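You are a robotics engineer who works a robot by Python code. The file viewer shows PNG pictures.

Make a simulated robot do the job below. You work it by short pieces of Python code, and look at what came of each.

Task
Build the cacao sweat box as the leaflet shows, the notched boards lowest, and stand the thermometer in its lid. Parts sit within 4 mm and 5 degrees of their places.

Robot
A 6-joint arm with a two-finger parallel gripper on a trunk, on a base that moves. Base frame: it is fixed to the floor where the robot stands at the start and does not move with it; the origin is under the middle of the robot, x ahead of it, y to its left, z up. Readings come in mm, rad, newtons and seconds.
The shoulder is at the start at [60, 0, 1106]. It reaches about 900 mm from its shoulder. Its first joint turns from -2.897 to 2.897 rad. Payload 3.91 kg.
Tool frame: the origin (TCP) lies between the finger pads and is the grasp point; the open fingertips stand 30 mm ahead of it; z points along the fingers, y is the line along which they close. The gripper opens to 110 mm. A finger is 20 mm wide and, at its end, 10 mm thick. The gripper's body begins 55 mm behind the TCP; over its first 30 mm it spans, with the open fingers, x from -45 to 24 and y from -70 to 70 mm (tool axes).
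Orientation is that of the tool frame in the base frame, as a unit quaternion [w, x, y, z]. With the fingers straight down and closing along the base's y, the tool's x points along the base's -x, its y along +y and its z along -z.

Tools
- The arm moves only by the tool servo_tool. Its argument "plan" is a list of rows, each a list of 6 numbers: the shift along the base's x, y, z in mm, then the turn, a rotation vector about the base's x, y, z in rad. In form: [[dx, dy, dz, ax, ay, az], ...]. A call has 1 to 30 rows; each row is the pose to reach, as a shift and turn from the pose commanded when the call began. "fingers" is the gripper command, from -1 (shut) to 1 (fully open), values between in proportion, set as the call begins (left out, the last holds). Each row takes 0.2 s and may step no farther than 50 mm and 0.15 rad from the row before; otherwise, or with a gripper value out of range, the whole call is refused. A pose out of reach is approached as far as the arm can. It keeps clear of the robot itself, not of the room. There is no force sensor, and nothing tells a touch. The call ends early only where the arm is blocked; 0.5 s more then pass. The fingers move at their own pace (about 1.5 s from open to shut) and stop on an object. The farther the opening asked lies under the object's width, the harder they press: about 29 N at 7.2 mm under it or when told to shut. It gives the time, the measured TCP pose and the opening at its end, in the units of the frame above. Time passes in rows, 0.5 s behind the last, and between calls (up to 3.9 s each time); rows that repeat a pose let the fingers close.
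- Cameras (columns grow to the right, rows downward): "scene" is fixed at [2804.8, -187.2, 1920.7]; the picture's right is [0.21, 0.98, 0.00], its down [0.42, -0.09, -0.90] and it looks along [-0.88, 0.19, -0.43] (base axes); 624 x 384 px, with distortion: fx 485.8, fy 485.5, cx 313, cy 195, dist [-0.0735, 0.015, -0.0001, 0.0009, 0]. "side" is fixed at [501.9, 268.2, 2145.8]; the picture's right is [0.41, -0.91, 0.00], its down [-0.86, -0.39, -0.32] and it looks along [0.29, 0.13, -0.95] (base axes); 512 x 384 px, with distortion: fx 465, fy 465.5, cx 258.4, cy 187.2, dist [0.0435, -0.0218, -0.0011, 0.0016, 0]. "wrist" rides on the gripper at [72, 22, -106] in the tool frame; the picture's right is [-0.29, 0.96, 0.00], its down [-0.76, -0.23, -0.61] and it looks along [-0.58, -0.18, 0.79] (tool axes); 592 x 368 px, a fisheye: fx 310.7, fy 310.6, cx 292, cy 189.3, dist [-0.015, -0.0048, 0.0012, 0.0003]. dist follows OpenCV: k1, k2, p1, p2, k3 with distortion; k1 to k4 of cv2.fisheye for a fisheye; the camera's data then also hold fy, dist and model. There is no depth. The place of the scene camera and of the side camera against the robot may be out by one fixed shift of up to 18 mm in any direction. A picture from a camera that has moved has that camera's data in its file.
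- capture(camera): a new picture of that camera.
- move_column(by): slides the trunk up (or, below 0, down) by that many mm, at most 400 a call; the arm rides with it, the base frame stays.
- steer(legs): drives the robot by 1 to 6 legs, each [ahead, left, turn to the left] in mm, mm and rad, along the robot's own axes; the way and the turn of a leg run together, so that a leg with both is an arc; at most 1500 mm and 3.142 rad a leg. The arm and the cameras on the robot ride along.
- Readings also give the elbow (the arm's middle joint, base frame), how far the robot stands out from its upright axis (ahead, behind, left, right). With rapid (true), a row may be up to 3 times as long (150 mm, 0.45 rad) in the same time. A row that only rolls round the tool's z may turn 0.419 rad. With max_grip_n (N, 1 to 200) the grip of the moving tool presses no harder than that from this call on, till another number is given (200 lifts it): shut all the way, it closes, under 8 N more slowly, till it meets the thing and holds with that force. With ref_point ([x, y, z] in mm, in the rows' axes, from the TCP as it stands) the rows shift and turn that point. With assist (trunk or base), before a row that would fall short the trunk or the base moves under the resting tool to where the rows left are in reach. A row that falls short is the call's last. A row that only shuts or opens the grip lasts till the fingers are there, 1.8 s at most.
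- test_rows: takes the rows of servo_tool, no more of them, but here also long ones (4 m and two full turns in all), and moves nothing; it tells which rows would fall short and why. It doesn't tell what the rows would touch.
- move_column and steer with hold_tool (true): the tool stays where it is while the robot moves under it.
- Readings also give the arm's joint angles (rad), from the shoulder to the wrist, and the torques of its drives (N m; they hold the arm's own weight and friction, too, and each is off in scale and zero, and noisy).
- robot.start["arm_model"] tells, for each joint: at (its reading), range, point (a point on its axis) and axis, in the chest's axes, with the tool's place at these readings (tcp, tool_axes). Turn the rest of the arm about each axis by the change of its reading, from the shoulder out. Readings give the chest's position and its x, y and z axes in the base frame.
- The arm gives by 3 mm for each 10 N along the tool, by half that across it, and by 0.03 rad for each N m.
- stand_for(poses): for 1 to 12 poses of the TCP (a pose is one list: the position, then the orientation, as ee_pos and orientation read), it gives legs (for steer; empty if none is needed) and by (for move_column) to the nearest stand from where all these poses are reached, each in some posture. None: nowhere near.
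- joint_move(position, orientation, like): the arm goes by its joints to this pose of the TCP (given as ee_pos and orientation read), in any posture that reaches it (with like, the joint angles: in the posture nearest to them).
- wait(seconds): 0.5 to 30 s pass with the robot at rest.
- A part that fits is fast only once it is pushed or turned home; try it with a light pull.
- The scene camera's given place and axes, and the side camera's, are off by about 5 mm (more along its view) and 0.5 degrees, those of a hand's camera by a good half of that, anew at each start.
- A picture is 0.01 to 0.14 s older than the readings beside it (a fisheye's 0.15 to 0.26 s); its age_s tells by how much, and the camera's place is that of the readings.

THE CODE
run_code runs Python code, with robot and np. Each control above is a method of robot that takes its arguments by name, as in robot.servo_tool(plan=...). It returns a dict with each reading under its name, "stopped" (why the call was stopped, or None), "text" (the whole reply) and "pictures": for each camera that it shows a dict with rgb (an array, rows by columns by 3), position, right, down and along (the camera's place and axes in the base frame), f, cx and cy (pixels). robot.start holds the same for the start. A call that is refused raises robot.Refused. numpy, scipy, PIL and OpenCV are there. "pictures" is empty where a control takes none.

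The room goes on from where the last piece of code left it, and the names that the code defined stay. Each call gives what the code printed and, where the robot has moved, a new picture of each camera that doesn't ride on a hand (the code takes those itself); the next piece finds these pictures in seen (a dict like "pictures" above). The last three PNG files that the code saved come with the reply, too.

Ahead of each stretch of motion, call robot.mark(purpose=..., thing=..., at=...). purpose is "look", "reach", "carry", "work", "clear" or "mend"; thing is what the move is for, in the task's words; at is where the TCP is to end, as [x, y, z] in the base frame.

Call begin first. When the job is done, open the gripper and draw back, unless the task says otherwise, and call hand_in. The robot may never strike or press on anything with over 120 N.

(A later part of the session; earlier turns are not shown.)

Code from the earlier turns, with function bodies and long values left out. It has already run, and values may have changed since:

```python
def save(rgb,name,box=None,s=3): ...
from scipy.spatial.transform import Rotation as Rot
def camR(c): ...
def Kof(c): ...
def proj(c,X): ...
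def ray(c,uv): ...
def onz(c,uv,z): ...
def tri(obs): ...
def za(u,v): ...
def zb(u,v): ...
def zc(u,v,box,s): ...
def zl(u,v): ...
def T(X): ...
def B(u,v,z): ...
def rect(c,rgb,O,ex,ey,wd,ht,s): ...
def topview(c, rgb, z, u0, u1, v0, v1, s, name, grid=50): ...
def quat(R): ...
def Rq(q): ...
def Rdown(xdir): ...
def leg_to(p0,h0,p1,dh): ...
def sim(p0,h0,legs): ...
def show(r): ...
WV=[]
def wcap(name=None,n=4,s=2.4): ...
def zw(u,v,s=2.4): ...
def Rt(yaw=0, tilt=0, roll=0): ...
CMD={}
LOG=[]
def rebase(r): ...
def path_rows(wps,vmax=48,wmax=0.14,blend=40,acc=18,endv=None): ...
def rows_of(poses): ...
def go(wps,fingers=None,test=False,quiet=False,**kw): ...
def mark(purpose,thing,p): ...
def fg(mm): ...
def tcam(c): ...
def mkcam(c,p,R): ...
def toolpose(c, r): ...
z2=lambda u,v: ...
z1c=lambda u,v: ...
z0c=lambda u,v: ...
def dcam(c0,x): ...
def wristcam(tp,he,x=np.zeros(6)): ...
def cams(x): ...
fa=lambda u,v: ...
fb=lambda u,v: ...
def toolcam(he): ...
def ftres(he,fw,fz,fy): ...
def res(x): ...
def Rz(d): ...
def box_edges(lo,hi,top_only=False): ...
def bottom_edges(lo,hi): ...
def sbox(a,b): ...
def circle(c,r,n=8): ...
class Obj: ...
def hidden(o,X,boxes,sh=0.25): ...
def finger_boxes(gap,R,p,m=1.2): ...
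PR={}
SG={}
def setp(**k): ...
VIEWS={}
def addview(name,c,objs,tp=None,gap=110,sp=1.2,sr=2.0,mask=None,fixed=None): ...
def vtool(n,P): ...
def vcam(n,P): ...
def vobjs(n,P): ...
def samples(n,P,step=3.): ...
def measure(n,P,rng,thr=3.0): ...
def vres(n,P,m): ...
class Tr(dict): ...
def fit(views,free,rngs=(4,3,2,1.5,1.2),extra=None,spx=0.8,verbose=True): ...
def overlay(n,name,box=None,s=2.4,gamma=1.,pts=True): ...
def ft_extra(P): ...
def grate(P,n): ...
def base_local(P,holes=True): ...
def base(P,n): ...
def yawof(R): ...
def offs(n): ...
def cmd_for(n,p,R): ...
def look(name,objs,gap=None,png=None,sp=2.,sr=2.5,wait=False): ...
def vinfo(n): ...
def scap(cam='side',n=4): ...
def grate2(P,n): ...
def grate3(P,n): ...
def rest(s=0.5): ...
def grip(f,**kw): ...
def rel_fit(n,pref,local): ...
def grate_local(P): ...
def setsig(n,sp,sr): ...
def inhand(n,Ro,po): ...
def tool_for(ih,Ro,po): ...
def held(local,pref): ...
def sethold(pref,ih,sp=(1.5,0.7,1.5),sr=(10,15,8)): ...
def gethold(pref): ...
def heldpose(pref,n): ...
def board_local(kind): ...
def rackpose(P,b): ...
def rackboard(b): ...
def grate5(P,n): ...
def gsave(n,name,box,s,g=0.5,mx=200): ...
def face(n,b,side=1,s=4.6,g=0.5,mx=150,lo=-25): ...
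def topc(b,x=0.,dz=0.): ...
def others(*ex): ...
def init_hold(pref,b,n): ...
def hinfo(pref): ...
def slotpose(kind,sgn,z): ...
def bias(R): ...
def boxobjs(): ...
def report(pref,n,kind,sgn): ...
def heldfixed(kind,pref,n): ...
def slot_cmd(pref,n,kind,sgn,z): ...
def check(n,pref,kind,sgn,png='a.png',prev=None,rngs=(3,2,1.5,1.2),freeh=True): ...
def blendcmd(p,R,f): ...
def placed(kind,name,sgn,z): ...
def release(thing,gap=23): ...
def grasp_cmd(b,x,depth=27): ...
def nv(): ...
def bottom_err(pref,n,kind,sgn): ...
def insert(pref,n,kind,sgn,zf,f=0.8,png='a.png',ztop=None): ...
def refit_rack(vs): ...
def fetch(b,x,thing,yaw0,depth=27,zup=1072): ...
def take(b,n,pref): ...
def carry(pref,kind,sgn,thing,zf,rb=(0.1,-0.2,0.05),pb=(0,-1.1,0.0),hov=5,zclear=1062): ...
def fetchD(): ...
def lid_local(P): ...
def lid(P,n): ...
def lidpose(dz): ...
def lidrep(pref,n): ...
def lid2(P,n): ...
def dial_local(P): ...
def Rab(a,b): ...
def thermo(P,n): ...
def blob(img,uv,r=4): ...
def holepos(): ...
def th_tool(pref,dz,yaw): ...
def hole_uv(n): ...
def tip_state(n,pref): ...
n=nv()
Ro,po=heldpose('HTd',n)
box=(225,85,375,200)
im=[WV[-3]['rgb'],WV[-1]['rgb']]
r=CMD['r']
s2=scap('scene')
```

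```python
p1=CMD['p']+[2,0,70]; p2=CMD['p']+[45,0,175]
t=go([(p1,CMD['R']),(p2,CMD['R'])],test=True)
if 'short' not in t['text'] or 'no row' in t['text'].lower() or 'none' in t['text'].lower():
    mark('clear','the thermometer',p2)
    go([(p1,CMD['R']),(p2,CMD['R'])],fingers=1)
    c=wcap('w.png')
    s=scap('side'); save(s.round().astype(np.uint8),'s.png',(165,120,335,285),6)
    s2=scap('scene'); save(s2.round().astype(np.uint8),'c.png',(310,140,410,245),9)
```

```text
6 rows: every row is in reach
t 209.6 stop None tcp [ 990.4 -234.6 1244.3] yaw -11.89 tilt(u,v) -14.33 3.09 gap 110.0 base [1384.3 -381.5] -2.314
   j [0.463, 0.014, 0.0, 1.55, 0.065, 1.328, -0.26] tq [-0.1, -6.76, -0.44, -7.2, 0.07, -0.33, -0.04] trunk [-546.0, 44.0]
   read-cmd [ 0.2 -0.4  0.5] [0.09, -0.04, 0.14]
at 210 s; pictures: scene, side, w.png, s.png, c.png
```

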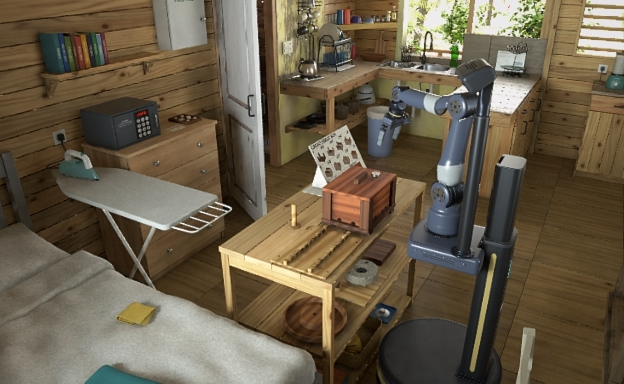

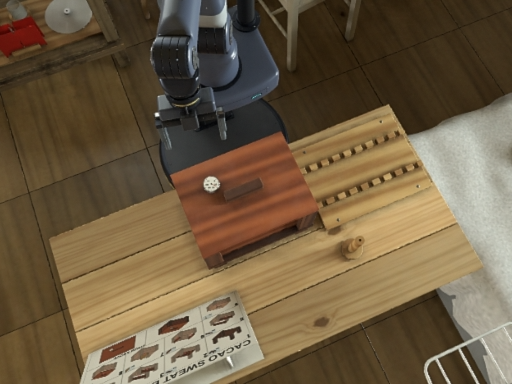

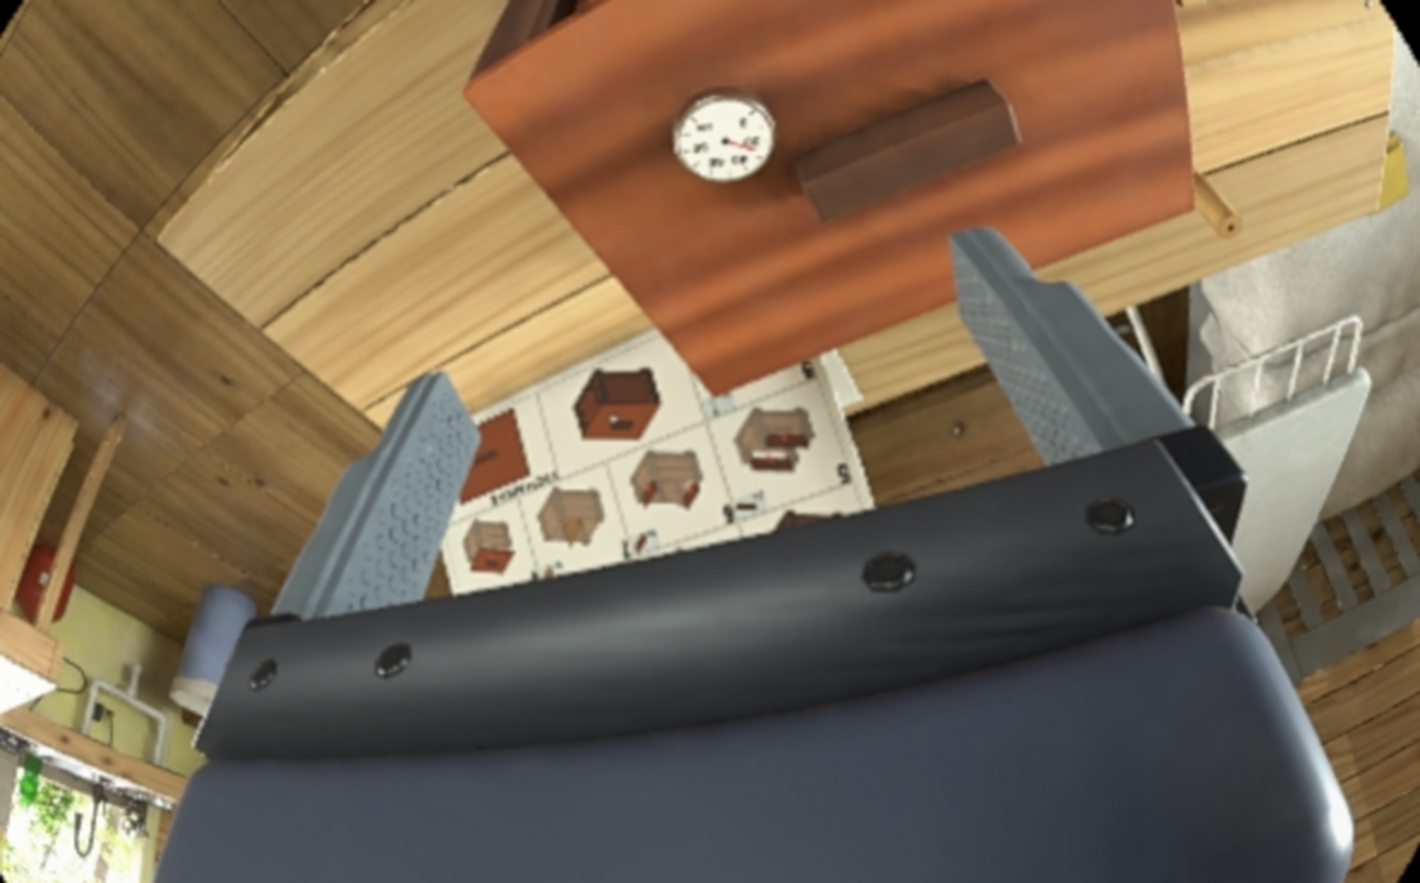

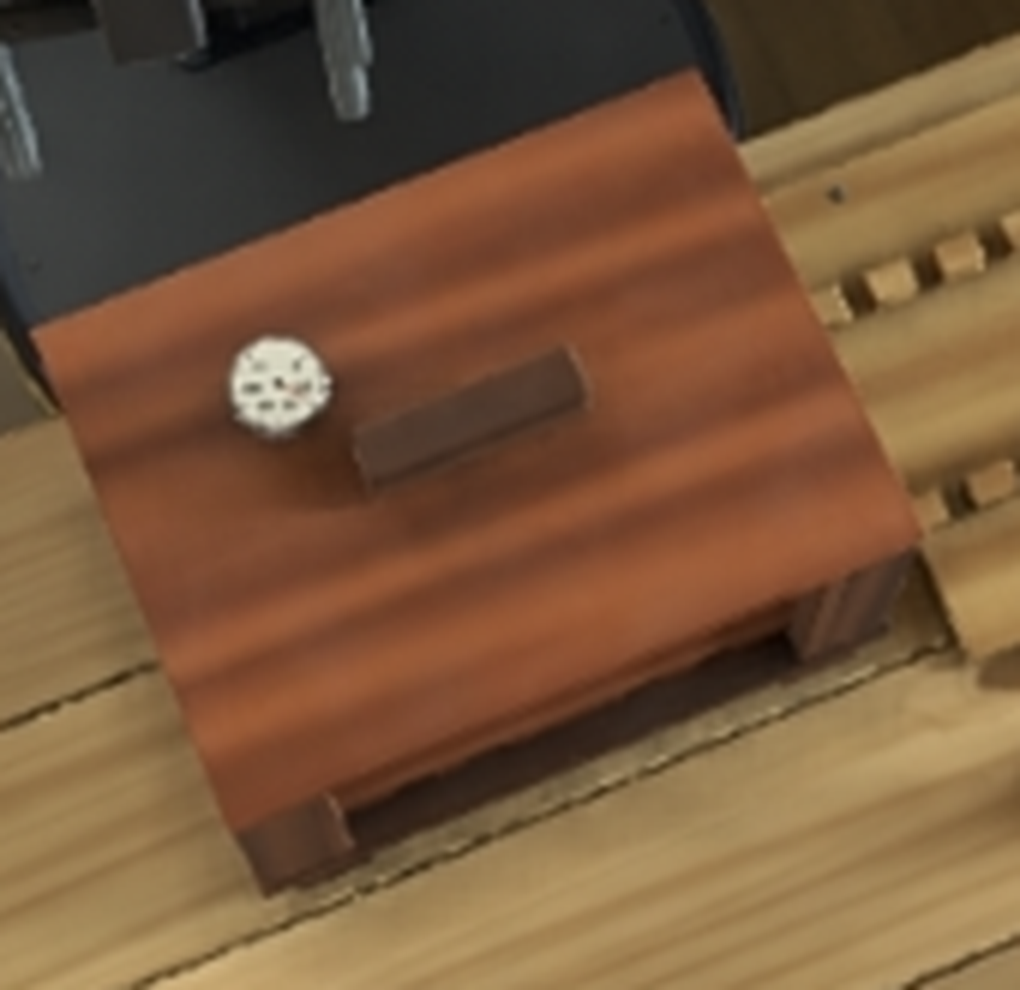

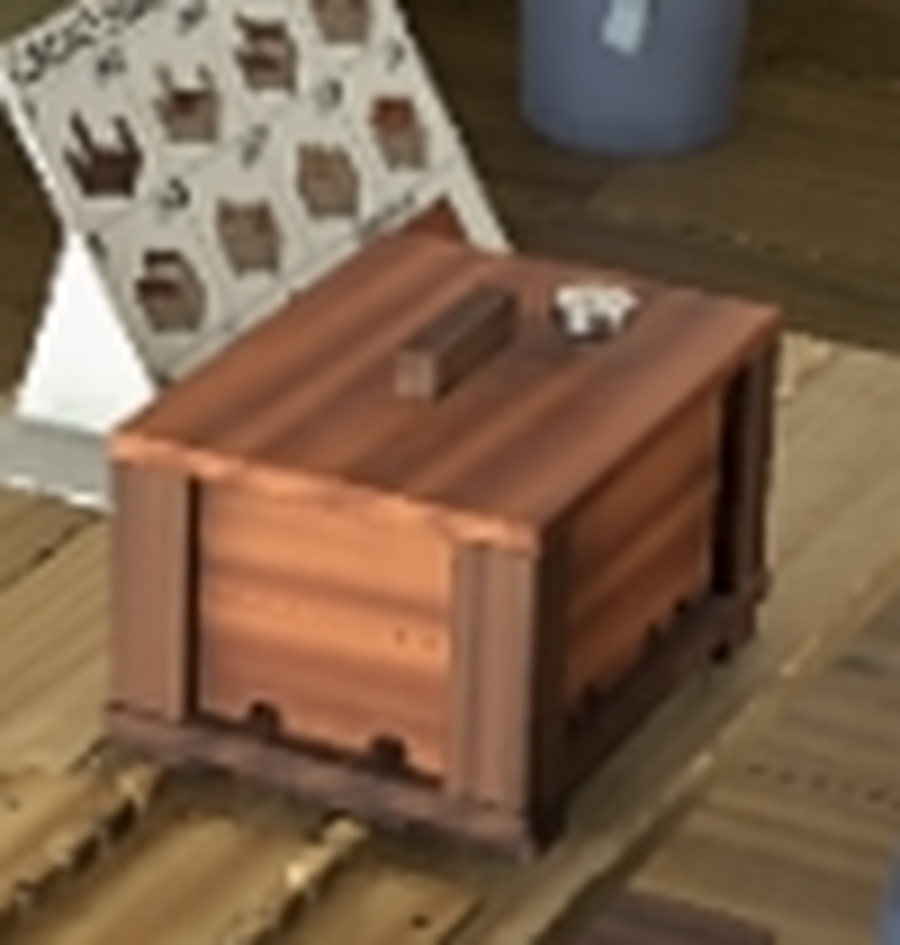

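```python
n=nv()
for k,v,sg in (('fdu',holepos()[0],3),('fdv',holepos()[1],3),('fdz',PR['mz']+21.5,5),('fda',0,60),('fdb',0,60)):
    PR[k]=float(v); SG[k]=(float(v),sg)
def dial_fin(P,n): return Obj(*dial_local(P),Rot.from_rotvec([P['fda']*1e-3,P['fdb']*1e-3,0]).as_matrix(),np.array([P['fdu'],P['fdv'],P['fdz']]))
look(n,[dial_fin,lid2])
addview('Sfin',dict(rgbf=s),[dial_fin,lid2],fixed='S')
addview('Cfin',dict(rgbf=s2),[dial_fin,lid2],fixed='C')
old={k:PR[k] for k in ('mu','mv','mz','myaw')}
fit([n],[n+'.*','fd*'],rngs=(4,3,2,1.5,1.2))
print('dial-hole',np.array([PR['fdu'],PR['fdv'],PR['fdz']])-holepos(),'tilt deg',np.degrees([PR['fda']*1e-3,PR['fdb']*1e-3]))
fit(['Sfin'],['mu','mv','myaw'],rngs=(2,1.5,1.2)); print('lid change',{k:round(PR[k]-old[k],2) for k in old},'lid-box',PR['mu']-PR['bu'],PR['mv']-PR['bv'])
PR.update(old)
overlay(n,'o.png',(180,0,520,180),4,0.8)
save(WV[-1]['rgb'][::-1,::-1].copy(),'l.png',(592-375,368-255,592-175,368-130),7)
a=robot.start['pictures']['side']['rgb']; b=s.round().astype(np.uint8)
a2=robot.start['pictures']['scene']['rgb']; b2=s2.round().astype(np.uint8)
top=np.concatenate([a,b],1); bot=np.concatenate([a2[:,60:572],b2[:,60:572]],1)
save(np.concatenate([top,bot],0),'cmp.png',None,1.6)
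```

```text
{'W72': (227, 0.17)}
fdu=937.96(1.30)  fdv=-233.12(0.57)  fdz=1053.36(2.69)  fda=-5.92(40.39)  fdb=7.11(34.45)  W72.0=-0.15(0.43)  W72.1=0.72(0.57)  W72.2=1.17(0.41)  W72.3=1.89(1.74)  W72.4=-0.97(1.81)  W72.5=-0.16(1.43)
dial-hole [ 0.5 -0.1 24.4] tilt deg [-0.3  0.4]
{'Sfin': (143, 0.12)}
mu=892.96(0.33)  mv=-301.74(0.31)  myaw=0.17(0.18)
lid change {'mu': np.float64(0.11), 'mv': np.float64(-0.08), 'mz': np.float64(0.0), 'myaw': np.float64(0.02)} lid-box -0.014714377616314778 0.5442677474150628
at 210 s; pictures: o.png, l.png, cmp.png
```

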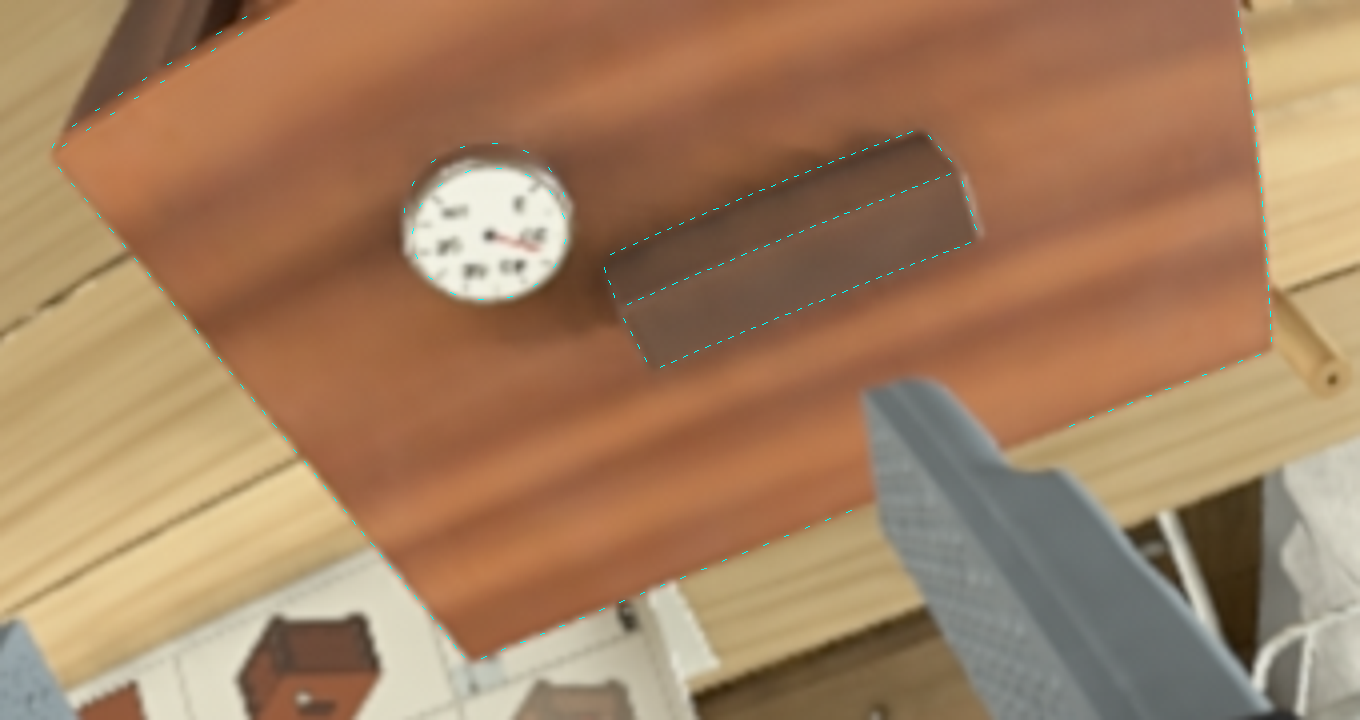

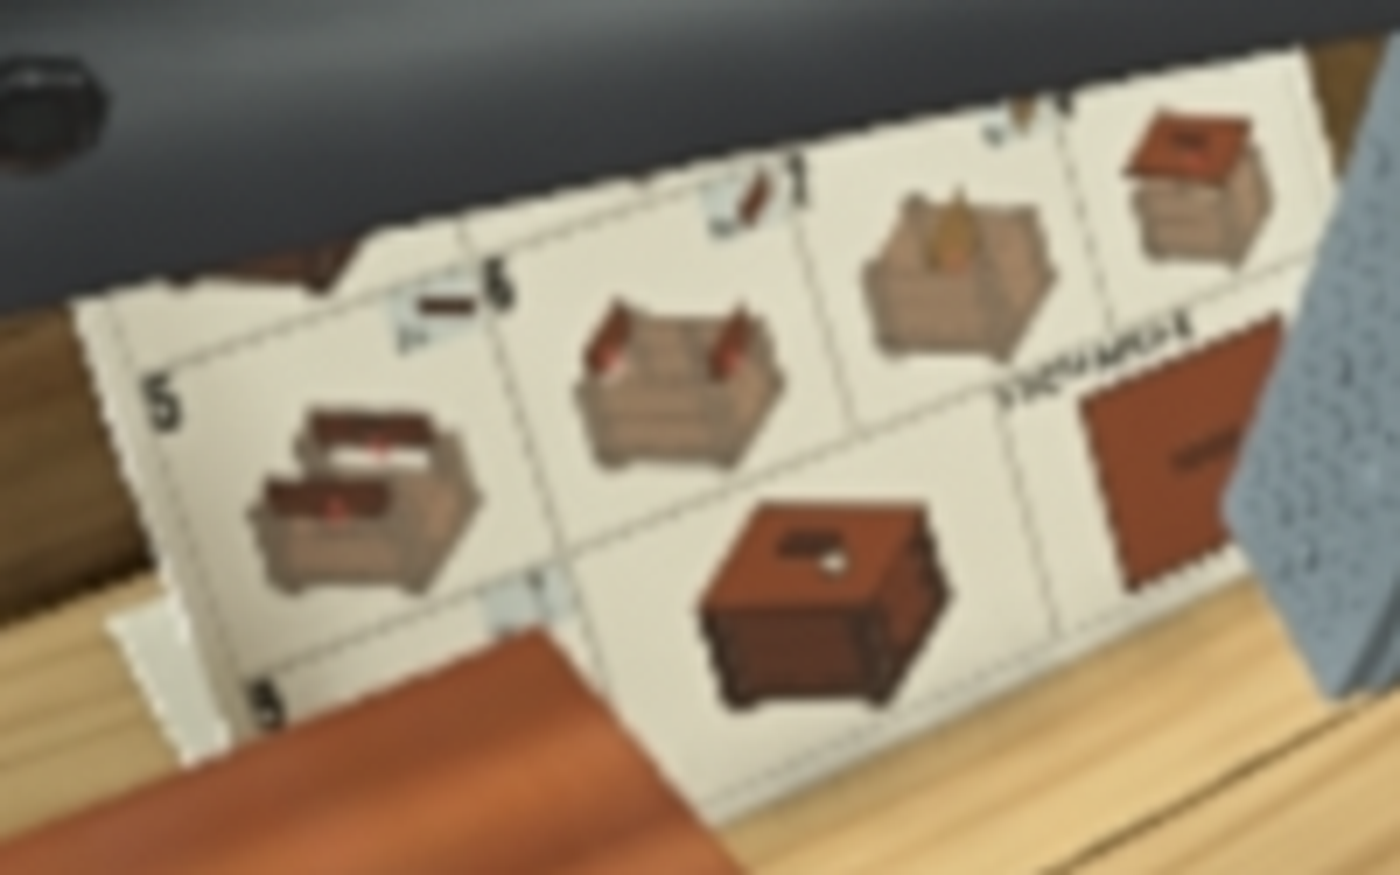

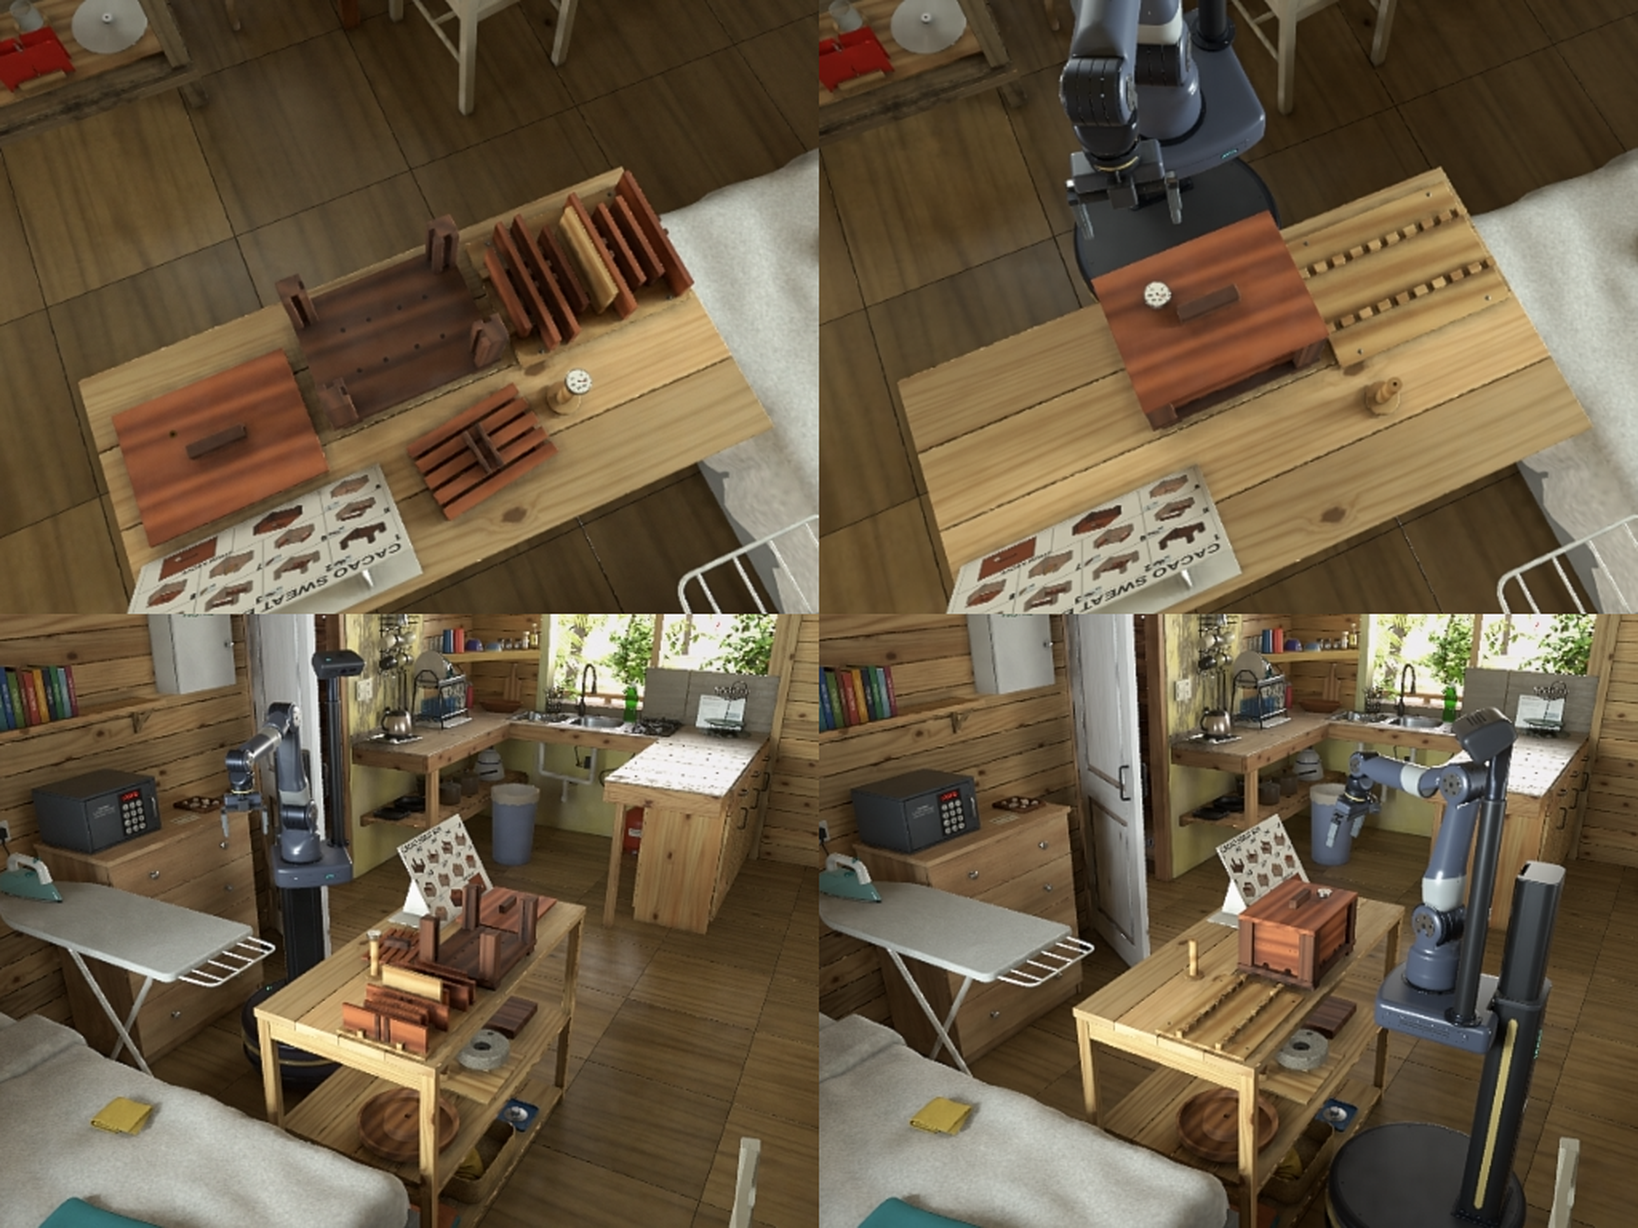

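Request:
hand_in()

```text
Handed in.
```

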